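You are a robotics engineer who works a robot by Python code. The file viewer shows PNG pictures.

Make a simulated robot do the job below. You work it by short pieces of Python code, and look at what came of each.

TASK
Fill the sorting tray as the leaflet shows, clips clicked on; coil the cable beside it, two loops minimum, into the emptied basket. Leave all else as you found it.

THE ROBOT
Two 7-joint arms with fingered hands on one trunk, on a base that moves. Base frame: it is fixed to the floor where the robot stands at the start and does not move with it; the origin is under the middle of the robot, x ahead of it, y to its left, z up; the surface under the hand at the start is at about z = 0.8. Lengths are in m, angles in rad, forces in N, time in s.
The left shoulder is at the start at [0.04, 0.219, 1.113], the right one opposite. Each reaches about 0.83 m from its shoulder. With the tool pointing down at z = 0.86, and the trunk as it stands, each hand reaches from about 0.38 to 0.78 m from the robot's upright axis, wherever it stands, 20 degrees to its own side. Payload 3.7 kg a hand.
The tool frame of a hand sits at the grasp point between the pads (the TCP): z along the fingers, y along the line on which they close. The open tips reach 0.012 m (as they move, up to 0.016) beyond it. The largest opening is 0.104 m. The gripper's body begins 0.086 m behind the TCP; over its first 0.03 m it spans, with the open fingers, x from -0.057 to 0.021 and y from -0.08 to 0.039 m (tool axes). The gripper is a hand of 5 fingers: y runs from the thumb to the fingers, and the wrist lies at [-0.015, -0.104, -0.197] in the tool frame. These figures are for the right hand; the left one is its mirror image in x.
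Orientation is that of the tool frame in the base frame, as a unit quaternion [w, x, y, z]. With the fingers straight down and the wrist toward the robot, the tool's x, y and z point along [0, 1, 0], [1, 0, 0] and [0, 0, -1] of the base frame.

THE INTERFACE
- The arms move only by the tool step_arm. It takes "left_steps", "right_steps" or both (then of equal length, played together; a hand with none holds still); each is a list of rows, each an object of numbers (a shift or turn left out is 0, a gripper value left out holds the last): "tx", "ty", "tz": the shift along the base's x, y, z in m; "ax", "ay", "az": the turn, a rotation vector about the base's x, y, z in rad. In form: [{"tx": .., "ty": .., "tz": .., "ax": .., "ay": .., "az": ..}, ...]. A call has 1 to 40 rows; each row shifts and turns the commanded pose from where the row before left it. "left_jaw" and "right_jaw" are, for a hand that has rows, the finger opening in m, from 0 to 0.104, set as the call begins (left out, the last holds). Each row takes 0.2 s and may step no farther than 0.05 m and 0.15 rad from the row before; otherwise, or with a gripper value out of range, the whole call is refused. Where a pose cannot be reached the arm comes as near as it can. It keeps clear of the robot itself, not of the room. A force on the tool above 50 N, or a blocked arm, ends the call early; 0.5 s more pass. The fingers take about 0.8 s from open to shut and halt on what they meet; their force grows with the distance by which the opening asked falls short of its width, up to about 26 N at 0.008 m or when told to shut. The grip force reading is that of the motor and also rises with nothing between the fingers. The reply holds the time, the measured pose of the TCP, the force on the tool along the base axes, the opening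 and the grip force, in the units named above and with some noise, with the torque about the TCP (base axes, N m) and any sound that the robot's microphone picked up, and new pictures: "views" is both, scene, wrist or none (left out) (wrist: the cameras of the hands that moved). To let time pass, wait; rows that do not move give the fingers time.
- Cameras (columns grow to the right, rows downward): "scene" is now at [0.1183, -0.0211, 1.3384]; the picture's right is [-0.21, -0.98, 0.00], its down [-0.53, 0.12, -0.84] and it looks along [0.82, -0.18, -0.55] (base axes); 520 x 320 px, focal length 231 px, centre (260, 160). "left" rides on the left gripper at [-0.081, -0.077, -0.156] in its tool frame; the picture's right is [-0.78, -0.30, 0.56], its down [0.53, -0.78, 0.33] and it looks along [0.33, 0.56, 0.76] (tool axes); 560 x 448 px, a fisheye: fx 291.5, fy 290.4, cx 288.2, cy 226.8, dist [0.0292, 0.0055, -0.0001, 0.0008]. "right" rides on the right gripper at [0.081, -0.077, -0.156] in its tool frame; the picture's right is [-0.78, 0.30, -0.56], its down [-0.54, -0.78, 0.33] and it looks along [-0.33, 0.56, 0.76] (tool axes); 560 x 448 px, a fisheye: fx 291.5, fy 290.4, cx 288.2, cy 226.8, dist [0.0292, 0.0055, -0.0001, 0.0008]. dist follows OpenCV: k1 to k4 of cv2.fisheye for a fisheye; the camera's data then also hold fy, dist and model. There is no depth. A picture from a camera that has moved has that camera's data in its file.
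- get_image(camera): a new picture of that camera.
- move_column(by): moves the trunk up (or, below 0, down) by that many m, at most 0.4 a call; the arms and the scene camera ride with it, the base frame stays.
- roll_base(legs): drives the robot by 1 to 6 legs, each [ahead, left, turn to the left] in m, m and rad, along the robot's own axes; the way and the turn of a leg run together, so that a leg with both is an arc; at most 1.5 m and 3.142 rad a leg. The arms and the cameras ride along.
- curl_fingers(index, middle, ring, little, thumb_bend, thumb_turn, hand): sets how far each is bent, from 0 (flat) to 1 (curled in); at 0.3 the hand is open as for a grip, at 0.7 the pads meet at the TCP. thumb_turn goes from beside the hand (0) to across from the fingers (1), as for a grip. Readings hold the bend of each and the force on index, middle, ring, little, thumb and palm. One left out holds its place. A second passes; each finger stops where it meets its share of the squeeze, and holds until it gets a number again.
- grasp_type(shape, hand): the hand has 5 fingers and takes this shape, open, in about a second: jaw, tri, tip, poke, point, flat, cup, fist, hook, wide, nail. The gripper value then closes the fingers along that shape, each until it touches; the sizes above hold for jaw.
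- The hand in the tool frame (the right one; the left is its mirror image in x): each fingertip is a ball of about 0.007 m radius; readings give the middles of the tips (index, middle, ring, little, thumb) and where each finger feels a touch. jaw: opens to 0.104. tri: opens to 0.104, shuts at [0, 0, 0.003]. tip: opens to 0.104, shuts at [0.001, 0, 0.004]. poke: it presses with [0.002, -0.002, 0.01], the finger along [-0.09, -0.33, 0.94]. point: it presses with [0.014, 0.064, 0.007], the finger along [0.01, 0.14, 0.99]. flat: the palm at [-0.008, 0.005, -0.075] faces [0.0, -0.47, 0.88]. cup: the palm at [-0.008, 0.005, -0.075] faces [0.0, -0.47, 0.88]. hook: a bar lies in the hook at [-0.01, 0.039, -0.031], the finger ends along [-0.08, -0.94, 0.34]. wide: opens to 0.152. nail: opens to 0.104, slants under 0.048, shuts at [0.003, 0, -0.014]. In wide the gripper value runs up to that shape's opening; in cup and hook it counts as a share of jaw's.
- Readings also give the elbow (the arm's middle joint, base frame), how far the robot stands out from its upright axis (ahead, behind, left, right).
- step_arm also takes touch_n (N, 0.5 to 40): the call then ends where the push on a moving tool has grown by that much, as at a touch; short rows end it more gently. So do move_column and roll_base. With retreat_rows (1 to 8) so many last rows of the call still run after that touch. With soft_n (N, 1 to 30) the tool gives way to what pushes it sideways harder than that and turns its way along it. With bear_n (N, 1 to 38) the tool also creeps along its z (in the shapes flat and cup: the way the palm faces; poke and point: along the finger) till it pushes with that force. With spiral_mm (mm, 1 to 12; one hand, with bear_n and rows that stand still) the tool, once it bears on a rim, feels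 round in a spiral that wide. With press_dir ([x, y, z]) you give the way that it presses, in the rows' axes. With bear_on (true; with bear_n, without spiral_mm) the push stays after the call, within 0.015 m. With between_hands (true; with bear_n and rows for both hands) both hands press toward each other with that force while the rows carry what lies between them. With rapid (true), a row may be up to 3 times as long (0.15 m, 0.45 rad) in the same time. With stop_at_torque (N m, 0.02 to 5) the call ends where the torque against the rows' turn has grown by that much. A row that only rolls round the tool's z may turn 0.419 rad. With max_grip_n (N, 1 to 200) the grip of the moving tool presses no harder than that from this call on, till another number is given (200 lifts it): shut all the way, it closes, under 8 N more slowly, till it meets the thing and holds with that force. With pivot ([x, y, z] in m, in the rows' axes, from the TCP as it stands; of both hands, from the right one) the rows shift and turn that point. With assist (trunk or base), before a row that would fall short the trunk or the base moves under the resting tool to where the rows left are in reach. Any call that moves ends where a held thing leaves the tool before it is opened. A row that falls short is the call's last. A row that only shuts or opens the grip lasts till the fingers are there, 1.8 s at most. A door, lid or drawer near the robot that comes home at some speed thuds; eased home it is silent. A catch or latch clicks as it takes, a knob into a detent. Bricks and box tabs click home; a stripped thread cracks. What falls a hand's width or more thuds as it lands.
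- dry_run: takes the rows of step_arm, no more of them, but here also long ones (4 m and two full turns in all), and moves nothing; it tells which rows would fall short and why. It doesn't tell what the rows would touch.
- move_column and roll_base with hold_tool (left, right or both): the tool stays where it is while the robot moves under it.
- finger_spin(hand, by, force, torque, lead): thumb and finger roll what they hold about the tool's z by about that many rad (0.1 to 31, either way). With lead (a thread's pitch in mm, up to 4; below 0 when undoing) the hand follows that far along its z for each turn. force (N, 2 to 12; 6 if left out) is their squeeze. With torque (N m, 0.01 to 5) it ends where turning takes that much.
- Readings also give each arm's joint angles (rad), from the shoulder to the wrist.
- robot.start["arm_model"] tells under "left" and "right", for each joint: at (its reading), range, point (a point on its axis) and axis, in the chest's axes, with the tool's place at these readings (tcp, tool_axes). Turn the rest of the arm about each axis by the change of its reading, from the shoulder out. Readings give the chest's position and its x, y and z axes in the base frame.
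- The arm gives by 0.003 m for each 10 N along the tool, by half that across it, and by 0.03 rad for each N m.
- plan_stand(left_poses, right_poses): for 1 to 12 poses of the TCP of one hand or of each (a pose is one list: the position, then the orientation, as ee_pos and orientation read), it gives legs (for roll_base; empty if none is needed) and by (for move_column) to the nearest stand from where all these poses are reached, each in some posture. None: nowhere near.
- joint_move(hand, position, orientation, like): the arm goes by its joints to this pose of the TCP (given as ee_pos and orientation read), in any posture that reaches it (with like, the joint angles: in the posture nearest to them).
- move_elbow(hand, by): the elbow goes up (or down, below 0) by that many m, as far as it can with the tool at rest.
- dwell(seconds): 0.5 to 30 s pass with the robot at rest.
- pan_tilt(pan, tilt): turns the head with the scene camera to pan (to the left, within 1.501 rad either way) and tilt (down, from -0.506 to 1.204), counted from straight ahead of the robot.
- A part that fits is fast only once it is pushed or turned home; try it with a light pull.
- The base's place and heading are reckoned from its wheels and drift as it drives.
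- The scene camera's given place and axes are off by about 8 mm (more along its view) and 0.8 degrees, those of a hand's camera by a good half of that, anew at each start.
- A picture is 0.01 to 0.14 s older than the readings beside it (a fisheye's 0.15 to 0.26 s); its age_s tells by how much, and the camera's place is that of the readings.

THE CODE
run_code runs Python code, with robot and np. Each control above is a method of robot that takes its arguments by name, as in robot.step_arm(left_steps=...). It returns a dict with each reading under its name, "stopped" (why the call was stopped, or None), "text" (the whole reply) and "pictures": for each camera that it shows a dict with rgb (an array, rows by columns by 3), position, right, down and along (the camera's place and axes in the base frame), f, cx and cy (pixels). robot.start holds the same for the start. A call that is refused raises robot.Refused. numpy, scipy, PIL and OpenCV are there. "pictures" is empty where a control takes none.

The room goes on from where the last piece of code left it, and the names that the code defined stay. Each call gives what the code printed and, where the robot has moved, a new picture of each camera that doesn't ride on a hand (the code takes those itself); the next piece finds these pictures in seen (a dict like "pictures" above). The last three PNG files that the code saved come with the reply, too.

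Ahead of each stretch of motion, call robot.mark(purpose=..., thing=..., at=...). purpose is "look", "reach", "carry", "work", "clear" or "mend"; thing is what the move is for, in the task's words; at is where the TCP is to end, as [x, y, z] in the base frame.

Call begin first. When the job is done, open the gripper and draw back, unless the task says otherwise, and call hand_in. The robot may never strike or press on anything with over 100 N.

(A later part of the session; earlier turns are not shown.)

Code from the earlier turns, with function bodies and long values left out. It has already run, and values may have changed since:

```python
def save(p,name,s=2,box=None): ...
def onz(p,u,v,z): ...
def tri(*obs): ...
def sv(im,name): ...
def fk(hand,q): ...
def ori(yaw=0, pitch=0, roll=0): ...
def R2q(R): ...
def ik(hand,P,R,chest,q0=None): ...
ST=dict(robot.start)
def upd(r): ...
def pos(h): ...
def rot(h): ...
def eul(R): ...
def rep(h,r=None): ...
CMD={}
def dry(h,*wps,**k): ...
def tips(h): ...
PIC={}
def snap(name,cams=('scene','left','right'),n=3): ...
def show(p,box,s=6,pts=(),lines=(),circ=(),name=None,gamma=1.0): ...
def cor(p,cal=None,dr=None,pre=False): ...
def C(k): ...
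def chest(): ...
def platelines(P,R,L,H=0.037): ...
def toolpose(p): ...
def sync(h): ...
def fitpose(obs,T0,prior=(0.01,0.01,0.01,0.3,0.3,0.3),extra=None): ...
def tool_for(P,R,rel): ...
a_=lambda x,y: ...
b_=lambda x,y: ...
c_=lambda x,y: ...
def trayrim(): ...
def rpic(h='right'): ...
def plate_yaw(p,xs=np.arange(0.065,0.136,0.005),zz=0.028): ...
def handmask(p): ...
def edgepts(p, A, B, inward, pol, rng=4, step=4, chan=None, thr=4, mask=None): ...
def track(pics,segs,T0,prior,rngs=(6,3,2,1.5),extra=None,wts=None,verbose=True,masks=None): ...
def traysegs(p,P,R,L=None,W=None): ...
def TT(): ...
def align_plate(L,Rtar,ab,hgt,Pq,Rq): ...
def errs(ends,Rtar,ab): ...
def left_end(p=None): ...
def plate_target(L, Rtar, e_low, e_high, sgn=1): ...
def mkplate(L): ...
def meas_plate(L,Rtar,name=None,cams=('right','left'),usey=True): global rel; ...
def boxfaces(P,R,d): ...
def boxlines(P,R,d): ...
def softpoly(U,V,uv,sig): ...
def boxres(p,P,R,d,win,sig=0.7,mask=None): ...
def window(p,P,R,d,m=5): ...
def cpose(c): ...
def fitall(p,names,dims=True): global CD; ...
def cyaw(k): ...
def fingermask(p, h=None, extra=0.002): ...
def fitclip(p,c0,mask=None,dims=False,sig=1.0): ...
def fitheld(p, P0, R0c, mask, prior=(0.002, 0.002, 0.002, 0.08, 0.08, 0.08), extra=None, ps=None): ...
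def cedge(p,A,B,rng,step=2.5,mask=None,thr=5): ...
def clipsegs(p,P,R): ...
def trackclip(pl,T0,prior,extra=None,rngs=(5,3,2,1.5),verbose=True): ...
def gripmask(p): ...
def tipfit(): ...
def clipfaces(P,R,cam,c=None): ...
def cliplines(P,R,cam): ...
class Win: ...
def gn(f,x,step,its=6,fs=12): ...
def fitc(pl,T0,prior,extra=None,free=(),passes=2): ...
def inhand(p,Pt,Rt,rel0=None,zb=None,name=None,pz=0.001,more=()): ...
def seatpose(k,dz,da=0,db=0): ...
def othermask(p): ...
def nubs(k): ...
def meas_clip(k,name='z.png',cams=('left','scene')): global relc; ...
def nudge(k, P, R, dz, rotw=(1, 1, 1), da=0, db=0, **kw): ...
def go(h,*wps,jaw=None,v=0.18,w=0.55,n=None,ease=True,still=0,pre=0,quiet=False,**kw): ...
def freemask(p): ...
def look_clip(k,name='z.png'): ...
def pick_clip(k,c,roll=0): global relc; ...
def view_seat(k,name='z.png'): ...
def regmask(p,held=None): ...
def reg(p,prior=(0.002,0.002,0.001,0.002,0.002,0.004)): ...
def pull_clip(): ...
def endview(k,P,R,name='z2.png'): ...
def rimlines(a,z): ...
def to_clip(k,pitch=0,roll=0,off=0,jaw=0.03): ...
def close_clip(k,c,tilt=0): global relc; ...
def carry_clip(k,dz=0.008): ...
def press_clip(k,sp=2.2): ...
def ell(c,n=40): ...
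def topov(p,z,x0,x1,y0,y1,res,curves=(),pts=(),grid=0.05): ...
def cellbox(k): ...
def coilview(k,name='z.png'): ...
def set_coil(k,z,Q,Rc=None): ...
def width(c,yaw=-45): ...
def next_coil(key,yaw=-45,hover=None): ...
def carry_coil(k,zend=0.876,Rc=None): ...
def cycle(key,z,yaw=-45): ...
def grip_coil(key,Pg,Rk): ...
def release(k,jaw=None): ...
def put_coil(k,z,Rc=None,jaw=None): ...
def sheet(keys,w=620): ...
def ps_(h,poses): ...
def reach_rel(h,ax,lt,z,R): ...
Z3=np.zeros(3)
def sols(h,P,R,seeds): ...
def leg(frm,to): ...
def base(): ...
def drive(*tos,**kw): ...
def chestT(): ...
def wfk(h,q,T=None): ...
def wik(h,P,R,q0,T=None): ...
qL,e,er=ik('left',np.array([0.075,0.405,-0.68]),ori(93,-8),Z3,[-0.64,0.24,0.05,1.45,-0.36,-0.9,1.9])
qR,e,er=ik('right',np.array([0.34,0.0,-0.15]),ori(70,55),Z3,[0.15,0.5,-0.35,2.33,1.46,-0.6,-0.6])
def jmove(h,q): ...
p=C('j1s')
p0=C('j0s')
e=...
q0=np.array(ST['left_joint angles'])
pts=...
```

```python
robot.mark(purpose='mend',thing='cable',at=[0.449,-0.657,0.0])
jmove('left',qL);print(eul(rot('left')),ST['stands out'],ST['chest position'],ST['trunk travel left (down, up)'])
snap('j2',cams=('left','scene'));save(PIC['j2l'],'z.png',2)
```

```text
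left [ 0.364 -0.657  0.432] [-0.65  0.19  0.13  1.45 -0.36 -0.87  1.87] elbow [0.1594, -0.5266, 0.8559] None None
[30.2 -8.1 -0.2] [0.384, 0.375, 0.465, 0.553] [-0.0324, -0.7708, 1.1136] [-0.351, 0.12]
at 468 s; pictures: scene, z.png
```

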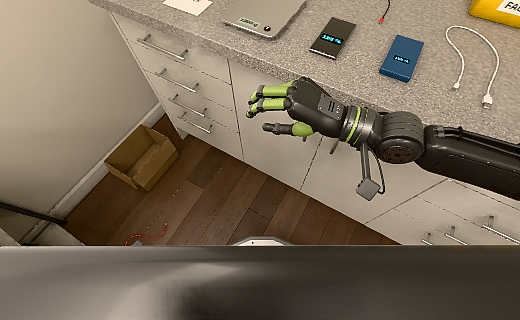

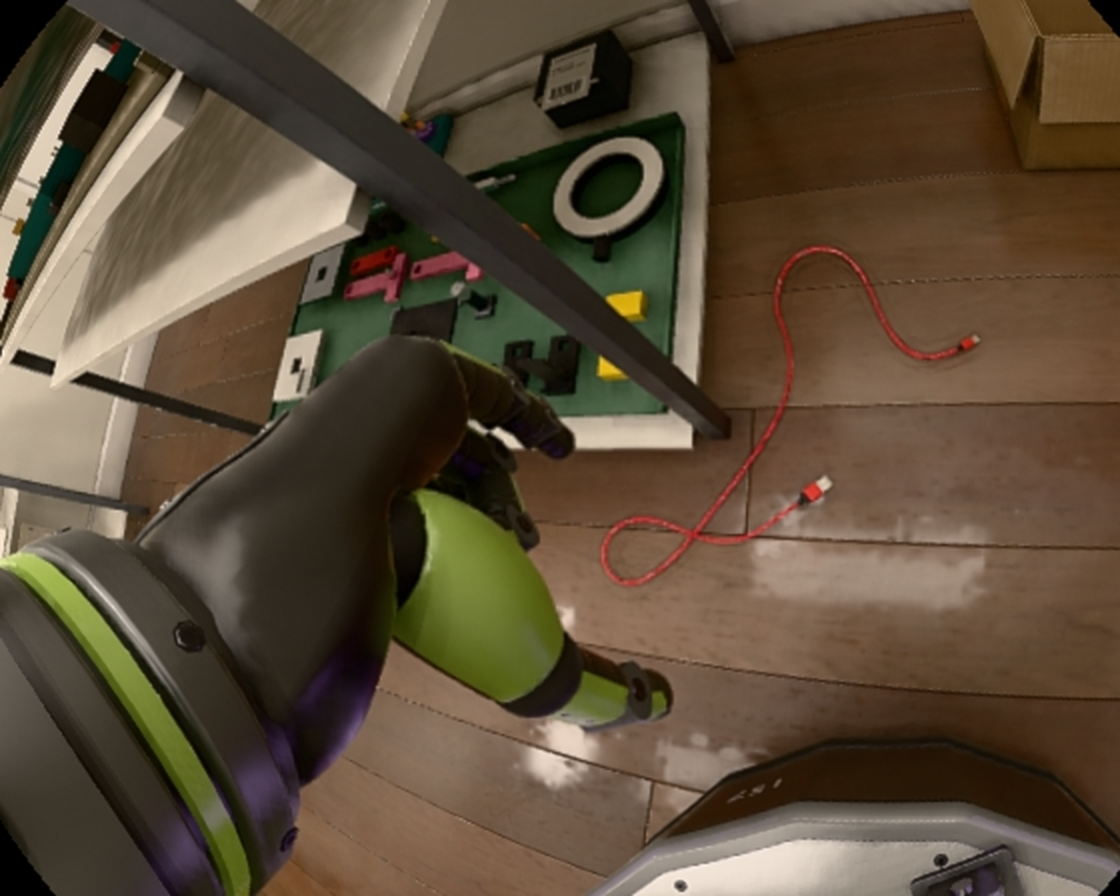

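```python
p=C('j2l')
sv(topov(p,0.004,0.30,0.78,-0.88,-0.38,0.0005),'z.png')
tr=[(830,479),(803,498),(775,520),(745,538),(715,540),(690,533),(665,523),(640,520),(617,528),(604,548),(607,570),(625,583),(648,577),(672,560),(693,537),(720,502),(745,468),(770,432),(787,395),(791,360),(783,325),(778,295),(786,268),(805,253),(828,250),(850,261),(868,285),(882,315),(897,342),(918,356),(940,355),(960,348),(980,339)]
FL=np.array([onz(p,u/2-0.25,v/2-0.25,0.003) for u,v in tr]);print('length',np.linalg.norm(np.diff(FL,axis=0),axis=1).sum(),FL[:3].round(4),FL[-1].round(3))
print('leg',[onz(p,u/2,v/2,0).round(3) for u,v in((730,438),(731,418),(712,438))])
```

```text
length 1.0870126348615496 [[ 0.4694 -0.6867  0.003 ]
 [ 0.4507 -0.6584  0.003 ]
 [ 0.4284 -0.6291  0.003 ]] [ 0.607 -0.855  0.003]
leg [array([ 0.519, -0.578,  0.   ]), array([ 0.542, -0.579,  0.   ]), array([ 0.521, -0.557,  0.   ])]
at 468 s; pictures: z.png
```

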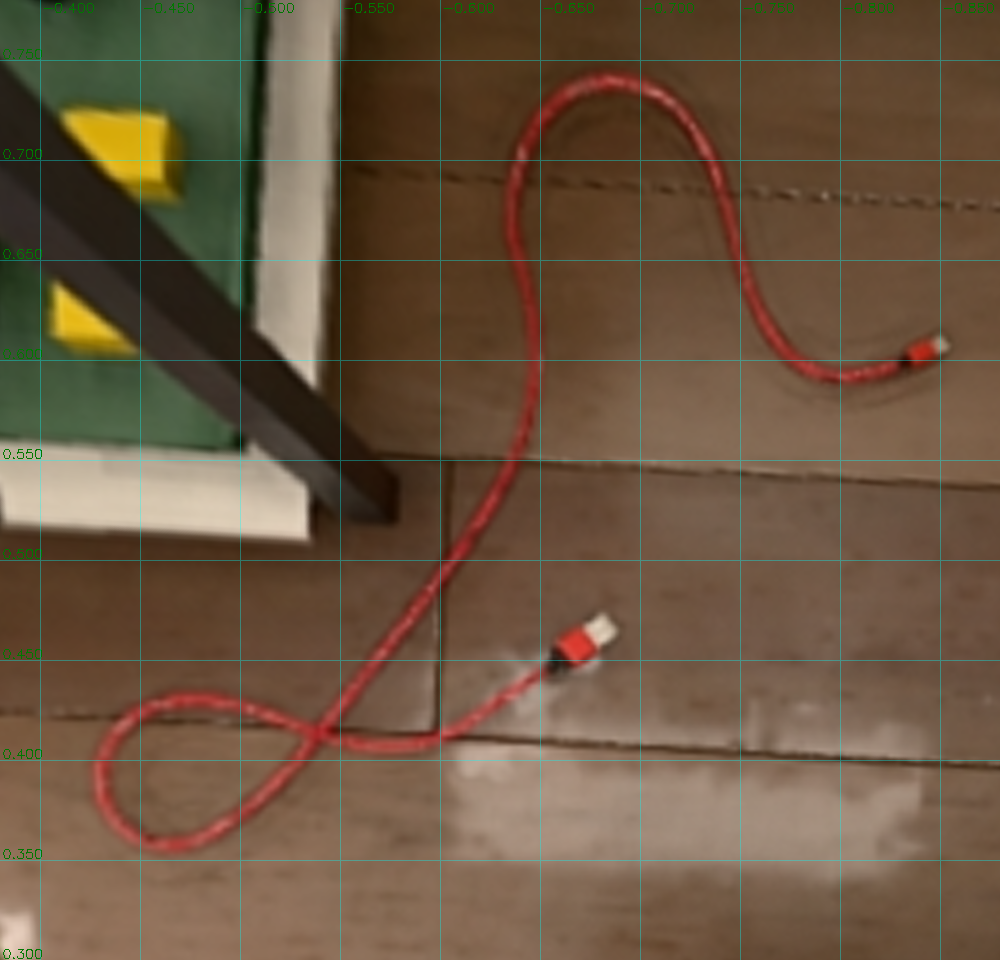

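```python
r=drive((0.068,-0.786,-62.5))
print(pos('left'),ST['right_elbow'])
if not r.get('stopped'):
    r=upd(robot.move_column(by=-0.35));CMD.clear();print(r.get('stopped'),r.get('heard'),ST['chest position'],ST['trunk travel left (down, up)'],ST['stands out']);rep('left',r)
snap('j3',cams=('left','scene'));save(PIC['j3l'],'z.png',2)
```

```text
legs [[0.059, 0.08, 0.007]] -> [ 0.0679 -0.7914] -62.7 None None
[ 0.4615 -0.6716  0.4325] [-0.2908, -1.1589, 0.9904]
None None [0.0674, -0.7865, 0.7636] [-0.001, 0.47] [0.384, 0.48, 0.466, 0.553]
l [ 0.4619 -0.6714  0.0846] [30.4 -8.  -0.3] F [-1.0, 0.0, -0.3] M [0.01, 0.03, -0.01] gap 0.0828 gf 0.0 ff [0.0, 0.0, 0.1, 0.0, 0.0, 0.0]
at 475 s; pictures: scene, z.png
```

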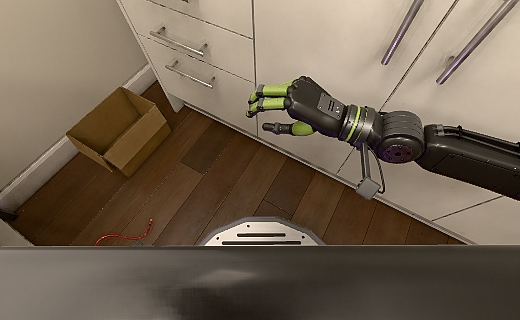

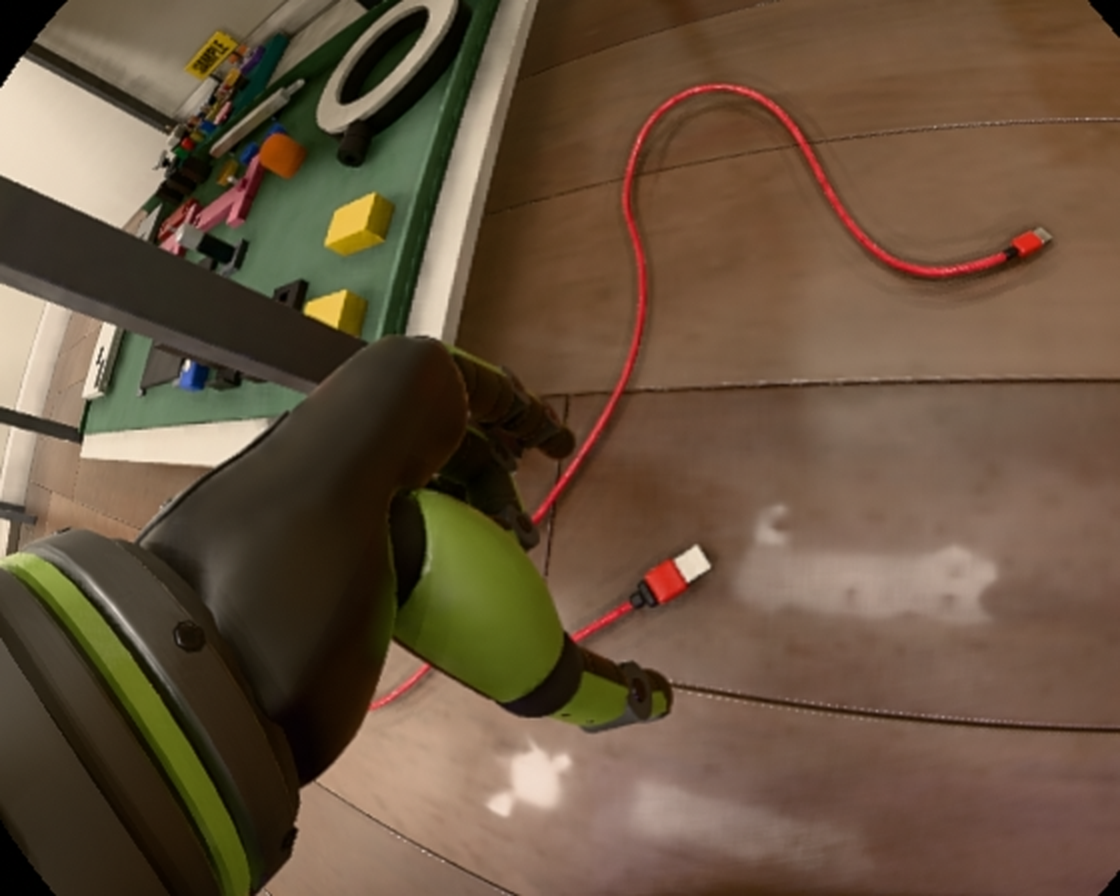

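```python
p=C('j3l');show(p,(300,260,370,315),14,name='z.png')
for z in(0.004,0.007):
    A=[onz(p,u/2-0.25,v/2-0.25,z) for u,v in((703,556),(664,581),(636,601))];print(np.round(A,4).tolist(),np.degrees(np.arctan2(*(A[0]-A[2])[1::-1]))+90)
r=upd(robot.grasp_type(shape='nail',hand='left'));sync('left');print(ST['left_fingertips'],ST['left_finger_gap'])
Pp=onz(p,664/2-0.25,581/2-0.25,0.007)
for pitch in(0,-3,-6):
    dry('left',(np.array([Pp[0],Pp[1],0.03]),ori(34,pitch)),(np.array([Pp[0],Pp[1],-0.012]),ori(34,pitch)))
```

```text
[[0.4673, -0.6851, 0.004], [0.4553, -0.667, 0.004], [0.4452, -0.6536, 0.004]] 35.01416557947516
[[0.4672, -0.6861, 0.007], [0.4553, -0.6682, 0.007], [0.4454, -0.655, 0.007]] 35.014165579475254
[[-0.0003, 0.0579, 0.0017], [0.0092, -0.0045, -0.047], [0.0256, -0.007, -0.0557], [0.0355, -0.0081, -0.0622], [0.0011, -0.0601, 0.0023]] 0.0919
4 every row is in reach
left fingertips at the last pose, as now bent (base frame): [[0.504, -0.634, -0.015], [0.447, -0.662, 0.034], [0.435, -0.65, 0.042], [0.428, -0.642, 0.049], [0.406, -0.7, -0.014]]
4 every row is in reach
left fingertips at the last pose, as now bent (base frame): [[0.503, -0.634, -0.018], [0.449, -0.66, 0.034], [0.438, -0.648, 0.042], [0.431, -0.64, 0.049], [0.406, -0.7, -0.011]]
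4 every row is in reach
left fingertips at the last pose, as now bent (base frame): [[0.503, -0.634, -0.021], [0.451, -0.659, 0.034], [0.44, -0.647, 0.042], [0.434, -0.638, 0.049], [0.406, -0.7, -0.008]]
at 477 s; pictures: scene, z.png
```

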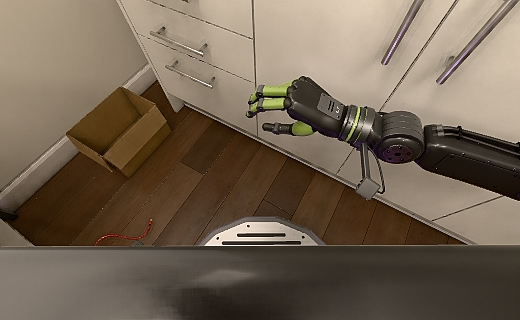

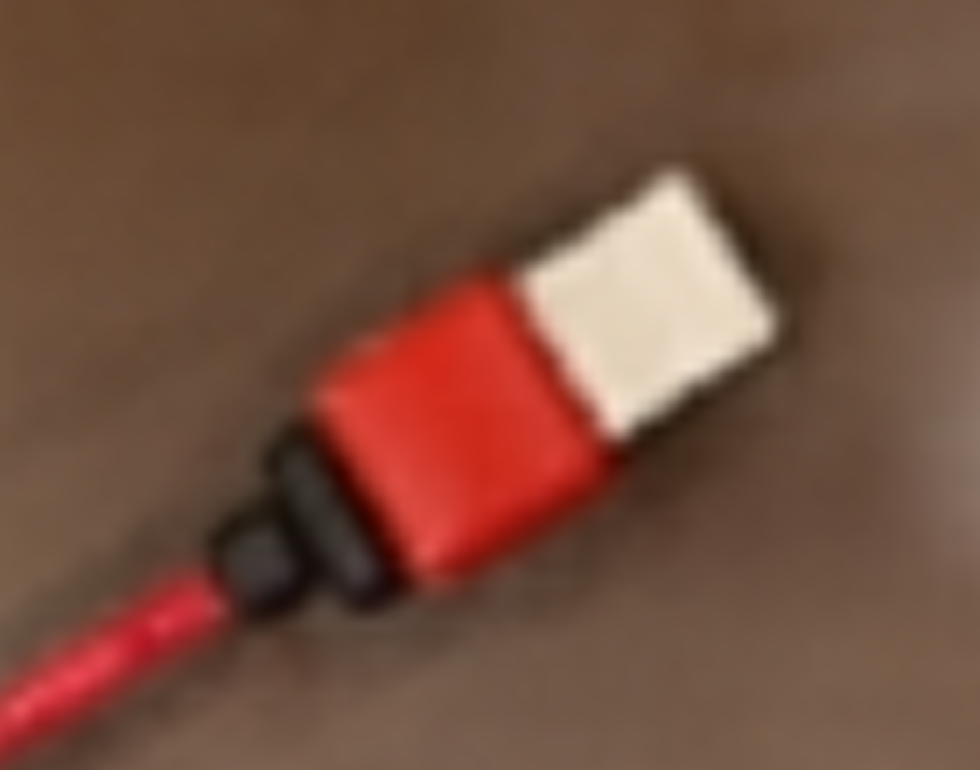

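```python
Rp=ori(35);sync('left')
robot.mark(purpose='reach',thing='cable',at=[float(Pp[0]),float(Pp[1]),-0.005])
go('left',(np.array([Pp[0],Pp[1],0.018]),Rp),jaw=0.028,v=0.07,still=3)
P,R=sync('left');p=cor(rpic('left'));T=tips('left');print(ST['left_fingertips'],np.round(T[[0,4]],4),ST['left_elbow'],ST['left_joint angles'])
show(p,(230,190,370,320),7,circ=[(t,0.007) for t in T[[0,4]]],pts=[Pp],name='z.png')
sv(topov(p,0.007,Pp[0]-0.05,Pp[0]+0.05,Pp[1]-0.05,Pp[1]+0.05,0.000125,pts=[np.r_[t[:2],0.007] for t in T[[0,4]]]+[np.r_[(T[0]+T[4])[:2]/2,0.007]],grid=0.02),'z1.png')
```

```text
l [ 0.456  -0.668   0.0189] [34.8 -0.1 -0.1] F [0.0, 0.6, 0.9] M [0.04, 0.0, -0.01] gap 0.0285 gf 0.1 ff [0.1, 0.1, 0.0, 0.0, 0.1, 0.0]  | left joints allow a turn about the tool's z of: [0.0, -2.269]
[[-0.0016, 0.0207, -0.0139], [0.0092, -0.0045, -0.047], [0.0256, -0.007, -0.0557], [0.0355, -0.0081, -0.0622], [-0.0022, -0.0211, -0.0143]] [[ 0.4724 -0.6574  0.0317]
 [ 0.4383 -0.6816  0.0324]] [0.306, -0.5929, 0.4728] [-0.415, 0.274, -0.239, 0.998, -0.557, -0.906, 2.445]
at 483 s; pictures: scene, z.png, z1.png
```

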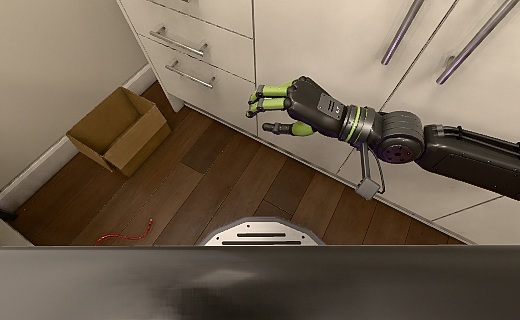

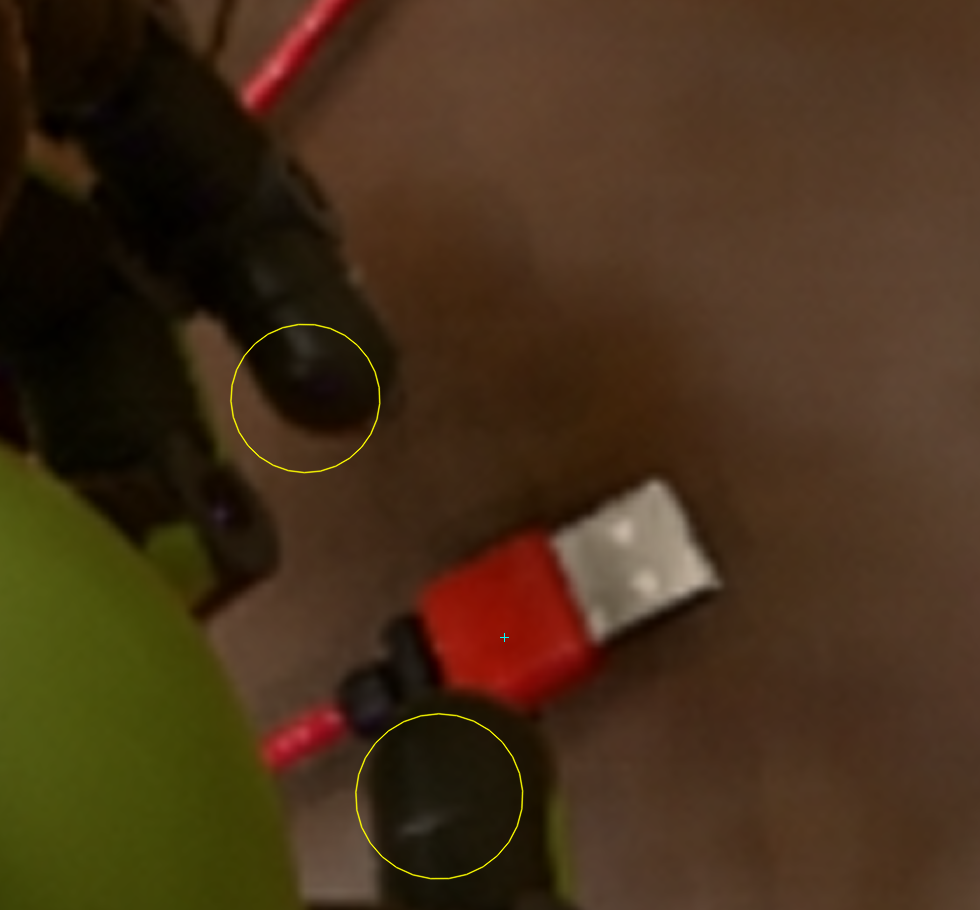

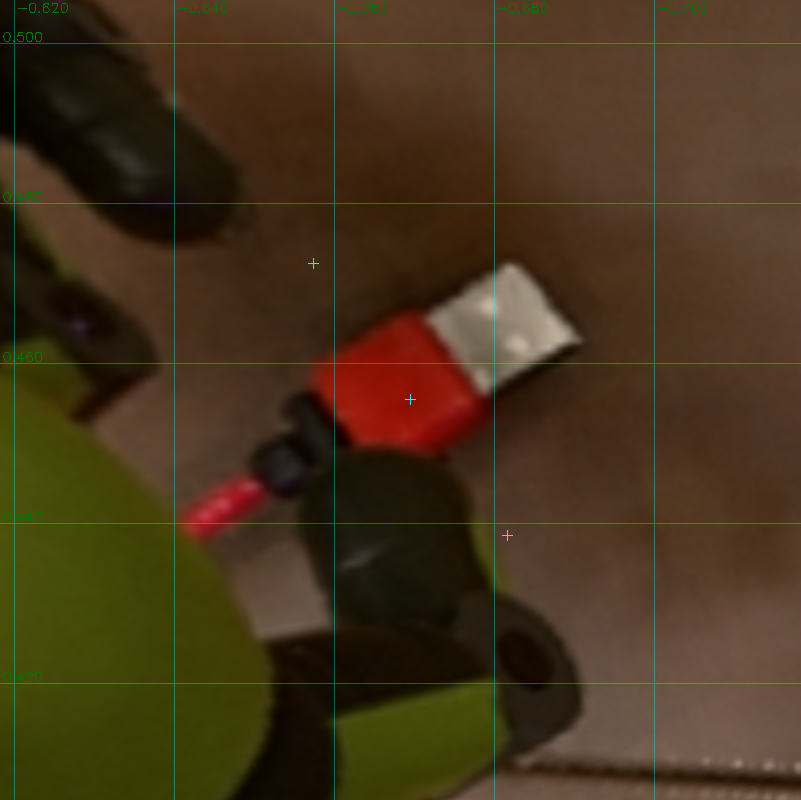

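```python
P,R=sync('left');Q=P+np.array([0.0002,0.0028,0])
r=go('left',(np.r_[Q[:2],0.008],Rp),(np.r_[Q[:2],-0.012],Rp),v=0.025,touch_n=3,ease=False)
print(np.round(tips('left')[[0,4]],4))
p=cor(rpic('left'));show(p,(230,190,370,320),7,name='z.png');
```

```text
l [ 0.4559 -0.6644 -0.0074] [35.5  0.5  0.1] F [-0.1, 1.2, 0.3] M [-0.01, -0.02, -0.03] gap 0.0287 gf 0.0 ff [1.0, 0.1, 0.0, 0.0, 0.3, 0.1]  STOP:stopped in row 7 (left hand): the force on the tool changed by as much as was asked; the commanded pose now lies on the row's line, as far along as the tool got | left joints allow a turn about the tool's z of: [0.0, -1.396] | stopped in row 7 (left hand): the force on the tool changed by as much as was asked; the commanded pose now lies on the row's line, as far along as the tool got
[[ 0.4736 -0.6538  0.0067]
 [ 0.4399 -0.6785  0.0067]]
at 485 s; pictures: scene, z.png
```

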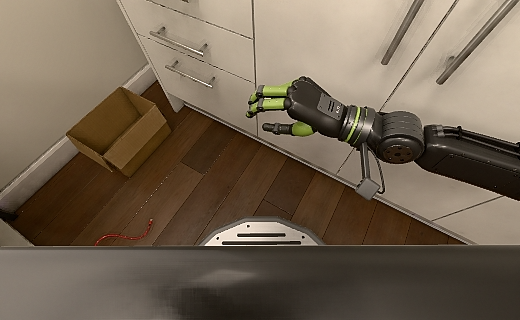

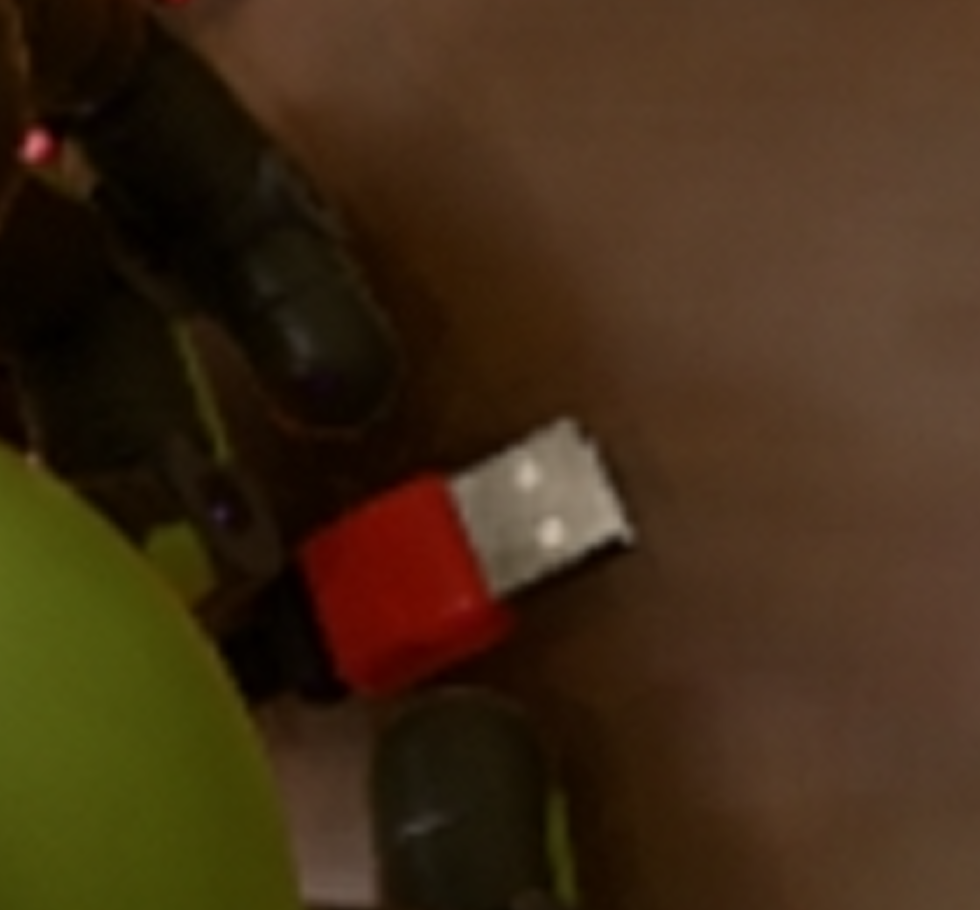

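```python
r=go('left',jaw=0.0,max_grip_n=6,bear_n=3,still=5)
print(ST['left_fingertips'],ST.get('left_touch'))
if 0.008<ST['left_finger_gap']<0.02:
    P,R=sync('left');robot.mark(purpose='carry',thing='cable',at=[0.72,0.15,1.9])
    go('left',(P+np.array([0,0,0.008]),R),(P+np.array([0,0,0.04]),R),v=0.04,jaw=0.0,max_grip_n=12,still=2)
    print(ST['left_fingertips'],ST.get('left_touch'))
p=cor(rpic('left'));show(p,(230,190,370,320),7,name='z.png',gamma=0.7);save(p,'z1.png',2)
```

```text
l [ 0.4552 -0.6636 -0.0057] [35.5  0.6  0.2] F [0.1, 0.5, 2.3] M [0.05, -0.05, 0.03] gap 0.0113 gf 6.0 ff [8.6, 0.0, 0.1, 0.1, 5.8, 0.0]  | left joints allow a turn about the tool's z of: [0.0, -1.222]
[[-0.0037, 0.0123, -0.0138], [0.0093, -0.004, -0.0559], [0.0244, -0.0072, -0.0639], [0.0362, -0.0069, -0.0697], [-0.0031, -0.0141, -0.0149]] [[-0.0049, 0.0095, -0.0116], None, None, None, [-0.0033, -0.0084, -0.0154]]
l [ 0.455  -0.6636  0.0313] [35.5  0.5  0.1] F [-0.5, -1.0, 0.3] M [0.04, 0.02, 0.01] gap 0.0099 gf 12.3 ff [10.4, 0.0, 0.1, 0.0, 10.2, 0.0]  | left joints allow a turn about the tool's z of: [0.0, -2.618]
[[-0.0043, 0.0113, -0.014], [0.0077, -0.0032, -0.057], [0.025, -0.0044, -0.0649], [0.0374, -0.0057, -0.0696], [-0.0031, -0.0141, -0.0149]] [[-0.0052, 0.0065, -0.0138], None, None, None, [-0.0036, -0.0093, -0.0141]]
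at 489 s; pictures: scene, z.png, z1.png
```

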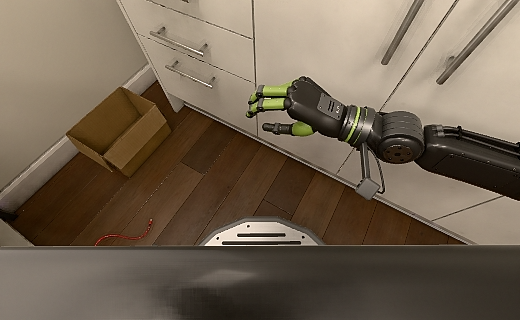

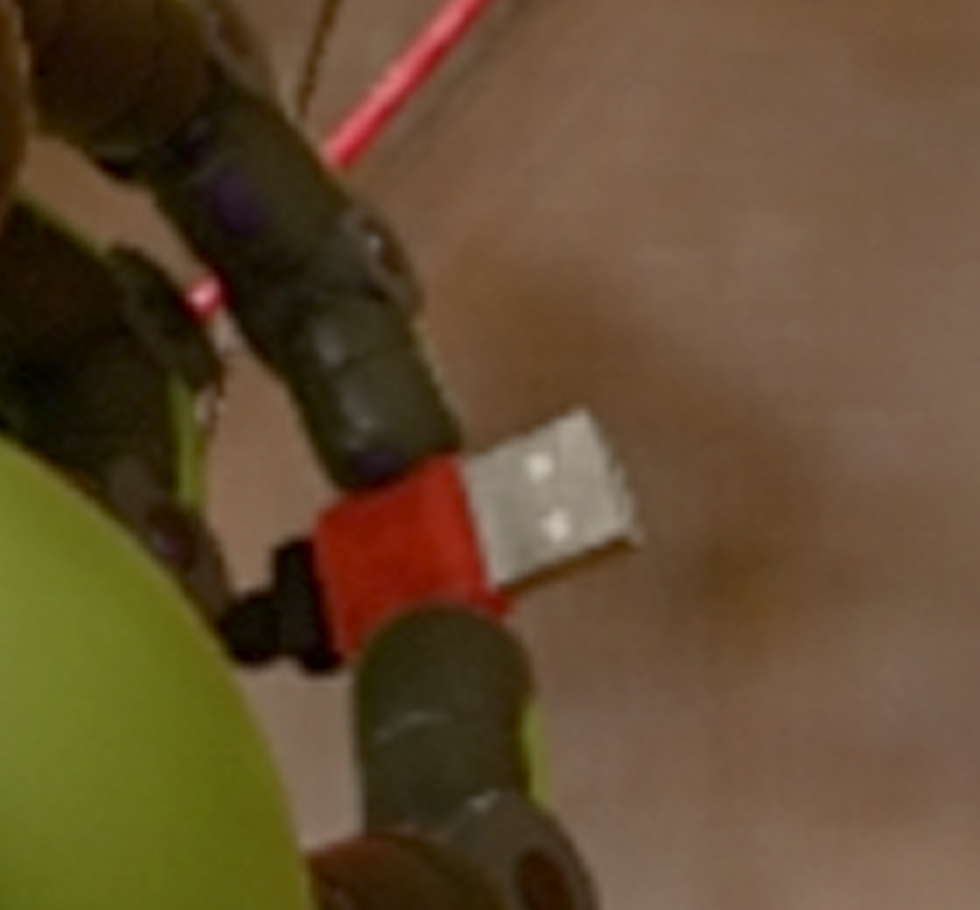

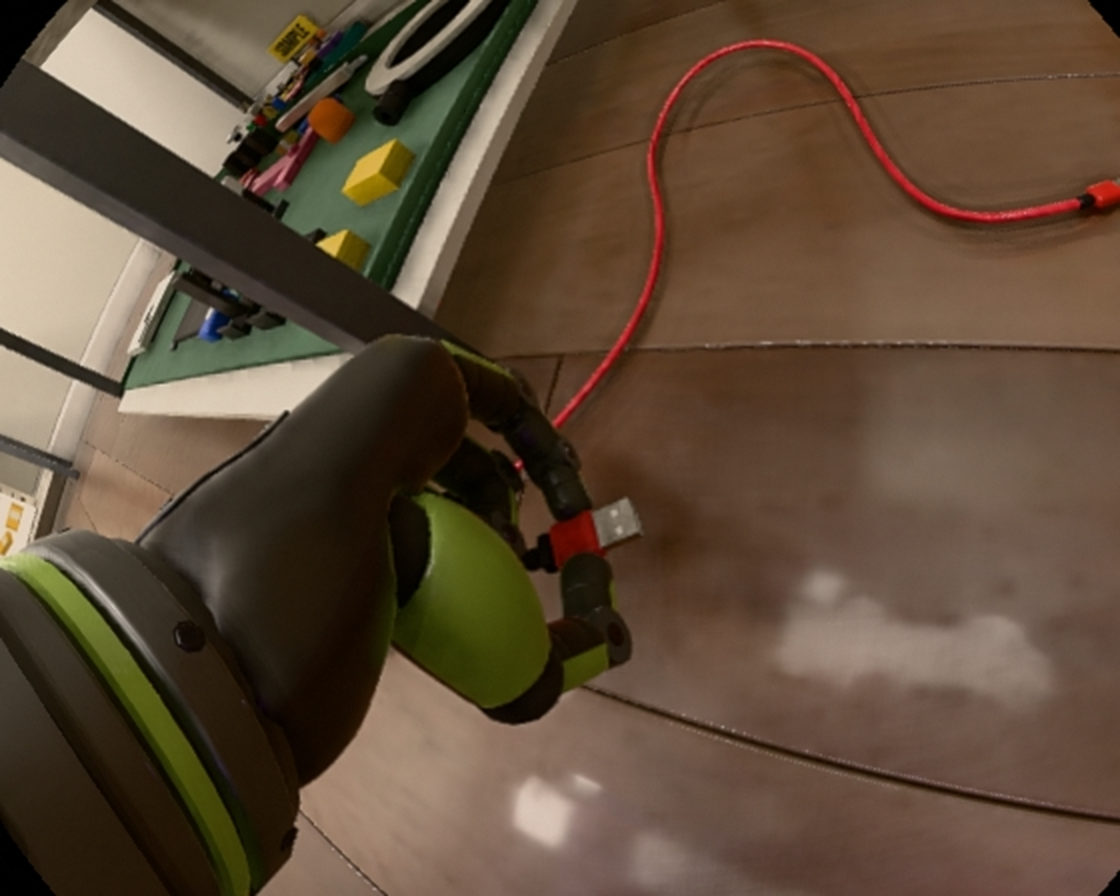

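```python
r=upd(robot.move_column(by=0.4));print(r.get('stopped'),r.get('heard'))
if not r.get('stopped'):
    r=upd(robot.move_column(by=min(0.4,ST['trunk travel left (down, up)'][1]-0.002)))
CMD.clear();rep('left',r);print(ST['chest position'],ST['trunk travel left (down, up)'],ST['left_joint angles'])
snap('k0');save(PIC['k0l'],'z.png',2);save(PIC['k0r'],'z1.png',2)
```

```text
None None
l [ 0.4565 -0.6644  0.4972] [35.5  0.3  0.2] F [-0.6, -1.1, -0.4] M [0.0, 0.01, -0.02] gap 0.01 gf 11.5 ff [10.4, 0.0, 0.0, 0.0, 10.3, 0.0] 
[0.0674, -0.7893, 1.2323] [-0.47, 0.002] [-0.442, 0.339, -0.326, 1.084, -0.476, -0.983, 2.482]
at 497 s; pictures: scene, z.png, z1.png
```

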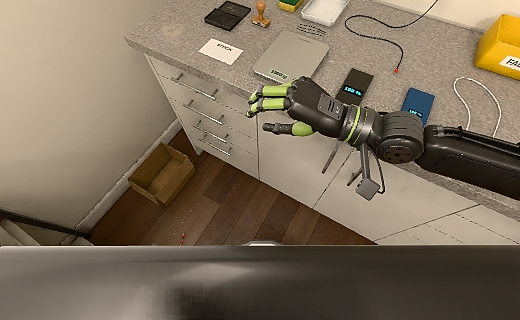

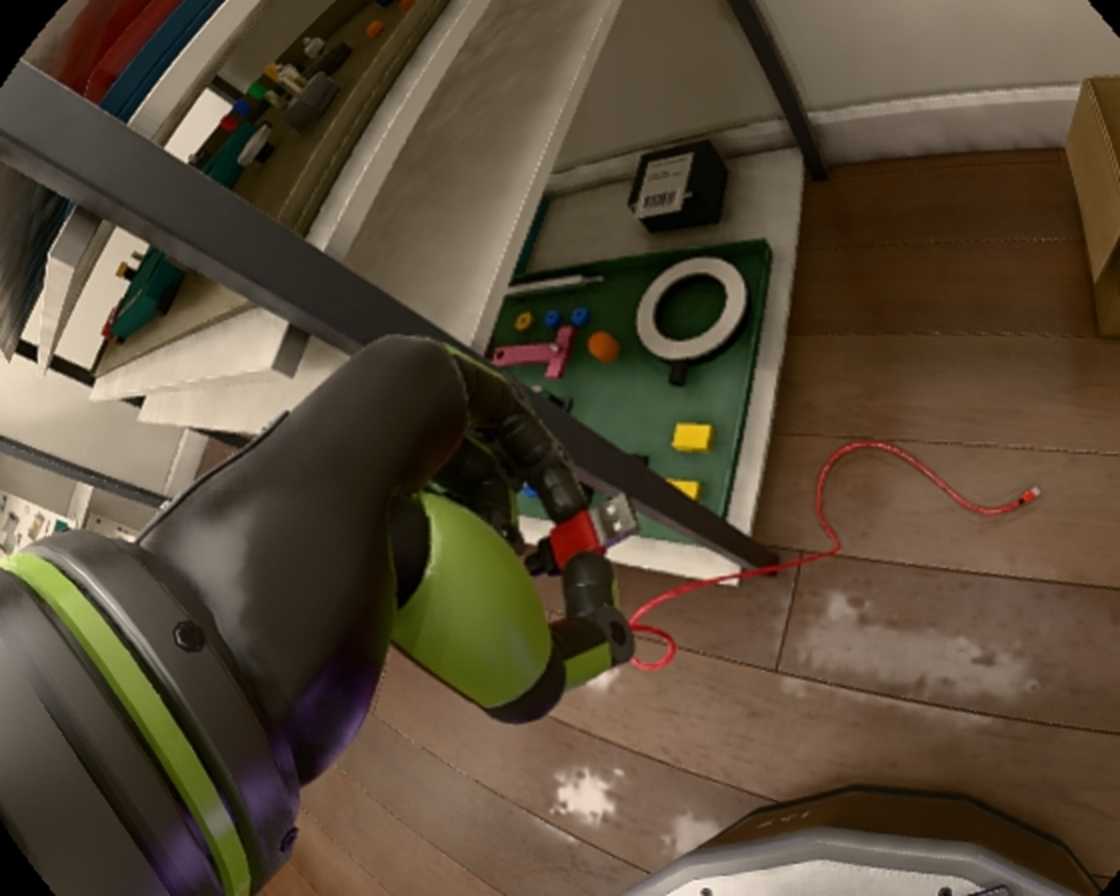

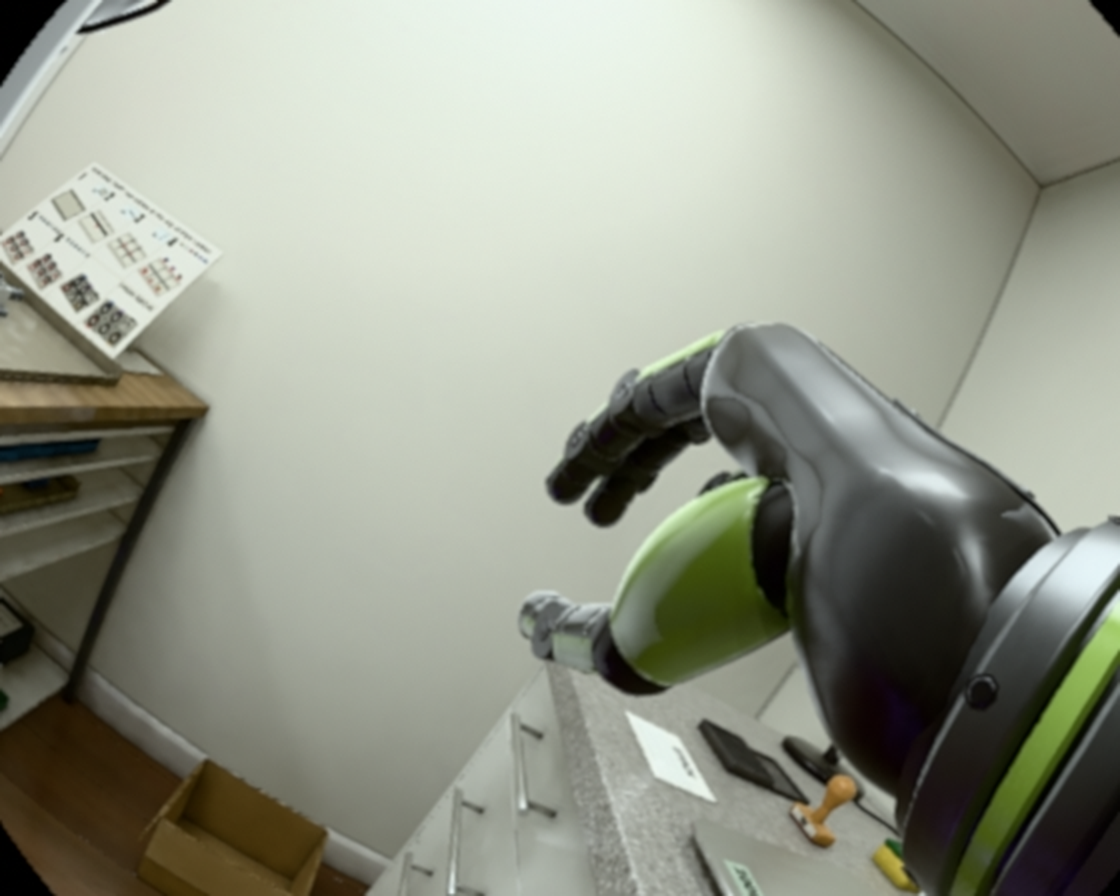

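```python
print(ST.keys())
print(rep('left') if False else '')
print(pos('left'),pos('right'),base())
```

```text
dict_keys(['stopped', 'text', 'clock', 'left_ee_pos', 'left_orientation', 'left_force', 'left_moment', 'left_finger_gap', 'left_grasp_force', 'left_shape', 'left_bend', 'left_finger forces', 'left_fingertips', 'left_joint angles', 'left_elbow', 'right_ee_pos', 'right_orientation', 'right_force', 'right_moment', 'right_finger_gap', 'right_grasp_force', 'right_shape', 'right_bend', 'right_finger forces', 'right_fingertips', 'right_joint angles', 'right_elbow', 'trunk travel left (down, up)', 'robot x, y, heading', 'stands out', 'chest position', 'chest axes', 'head pan, tilt', 'pictures', 'arm_model', "right joints allow a turn about the tool's z of", 'right_touch', 'stopped in row 5 (right hand)', "left joints allow a turn about the tool's z of", 'left_mean force', 'right_mean force', 'heard', 'stopped in row 4 (right hand)', 'stopped in row 8 (right hand)', 'stopped in row 3 (right hand)', 'stopped in row 6 (right hand)', 'the right tool went since the first touch', 'stopped in row 2 (right hand)', 'left_touch', 'stopped in row 11 (left hand)', 'stopped in row 8 (left hand)', 'stopped in row 7 (left hand)'])

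[ 0.4565 -0.6644  0.4972] [ 0.2224 -1.0914  1.0803] [ 0.0679 -0.7915 -1.094 ]
at 497 s; pictures: none, as the robot has not moved
```

```python
snap('k0')
sheet(['k0s','k0l','k0r'])
print(ST['left_joint angles'], ST['chest position'], ST['trunk travel left (down, up)'], ST['stands out'])
am=robot.start['arm_model']['left']
print(am)
```

```text
[-0.442, 0.339, -0.326, 1.084, -0.476, -0.983, 2.482] [0.0674, -0.7893, 1.2323] [-0.47, 0.002] [0.386, 0.291, 0.457, 0.553]
{'at': [1.53345, 0.86795, -1.10898, 2.20156, 1.17426, -1.74271, 1.19817], 'range': [[-1.15192, 2.96706], [-0.40143, 2.56563], [-2.56563, 2.56563], [0.03491, 2.51327], [-2.86234, 2.86234], [-2.00713, 2.00713], [-3.00197, 3.00197]], 'point': [[0.0378, 0.1508, 0.0006], [0.0378, 0.2193, 0.0006], [0.0992, 0.2919, -0.0015], [0.2566, 0.4498, 0.0018], [0.2924, 0.3693, 0.0395], [0.3289, 0.1867, 0.1099], [0.3621, 0.1867, 0.0661]], 'axis': [[0.0, -1.0, 0.0002], [0.0352, 0.0002, 0.9994], [-0.6459, -0.763, 0.0229], [0.3082, -0.2881, -0.9067], [-0.183, 0.9173, -0.3537], [-0.7421, -0.3648, -0.5622], [-0.6039, 0.0003, 0.797]], 'slides': [False, False, False, False, False, False, False], 'tcp': [0.4339, 0.1716, -0.087], 'tool_axes': [[-0.0005, 1.0, -0.0007], [1.0, 0.0005, 0.0027], [0.0027, -0.0007, -1.0]]}
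at 497 s; pictures: none, as the robot has not moved
```

```python
save(PIC['k0s'],'a1',2); save(PIC['k0l'],'a2',2); save(PIC['k0r'],'a3',2)
import dis
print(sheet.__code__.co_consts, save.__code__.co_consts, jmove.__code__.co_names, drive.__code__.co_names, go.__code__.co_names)
```

```text
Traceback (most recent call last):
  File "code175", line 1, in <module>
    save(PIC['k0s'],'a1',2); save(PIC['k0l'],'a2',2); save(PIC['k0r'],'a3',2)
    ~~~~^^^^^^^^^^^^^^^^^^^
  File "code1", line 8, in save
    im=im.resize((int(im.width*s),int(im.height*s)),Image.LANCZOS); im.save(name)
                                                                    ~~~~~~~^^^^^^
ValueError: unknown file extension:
at 497 s; pictures: none, as the robot has not moved
```

```python
save(PIC['k0s'],'a1.png',2); save(PIC['k0l'],'a2.png',2); save(PIC['k0r'],'a3.png',2)
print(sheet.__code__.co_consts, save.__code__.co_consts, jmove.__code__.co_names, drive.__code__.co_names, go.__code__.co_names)
```

```text
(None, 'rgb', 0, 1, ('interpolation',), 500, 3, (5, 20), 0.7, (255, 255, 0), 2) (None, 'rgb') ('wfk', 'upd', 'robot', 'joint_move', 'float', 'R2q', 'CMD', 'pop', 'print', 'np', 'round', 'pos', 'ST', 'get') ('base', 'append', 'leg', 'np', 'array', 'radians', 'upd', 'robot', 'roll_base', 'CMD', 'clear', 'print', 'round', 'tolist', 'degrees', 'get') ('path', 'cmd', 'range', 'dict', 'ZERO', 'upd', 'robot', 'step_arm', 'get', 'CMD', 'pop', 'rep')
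at 497 s; pictures: a1.png, a2.png, a3.png
```

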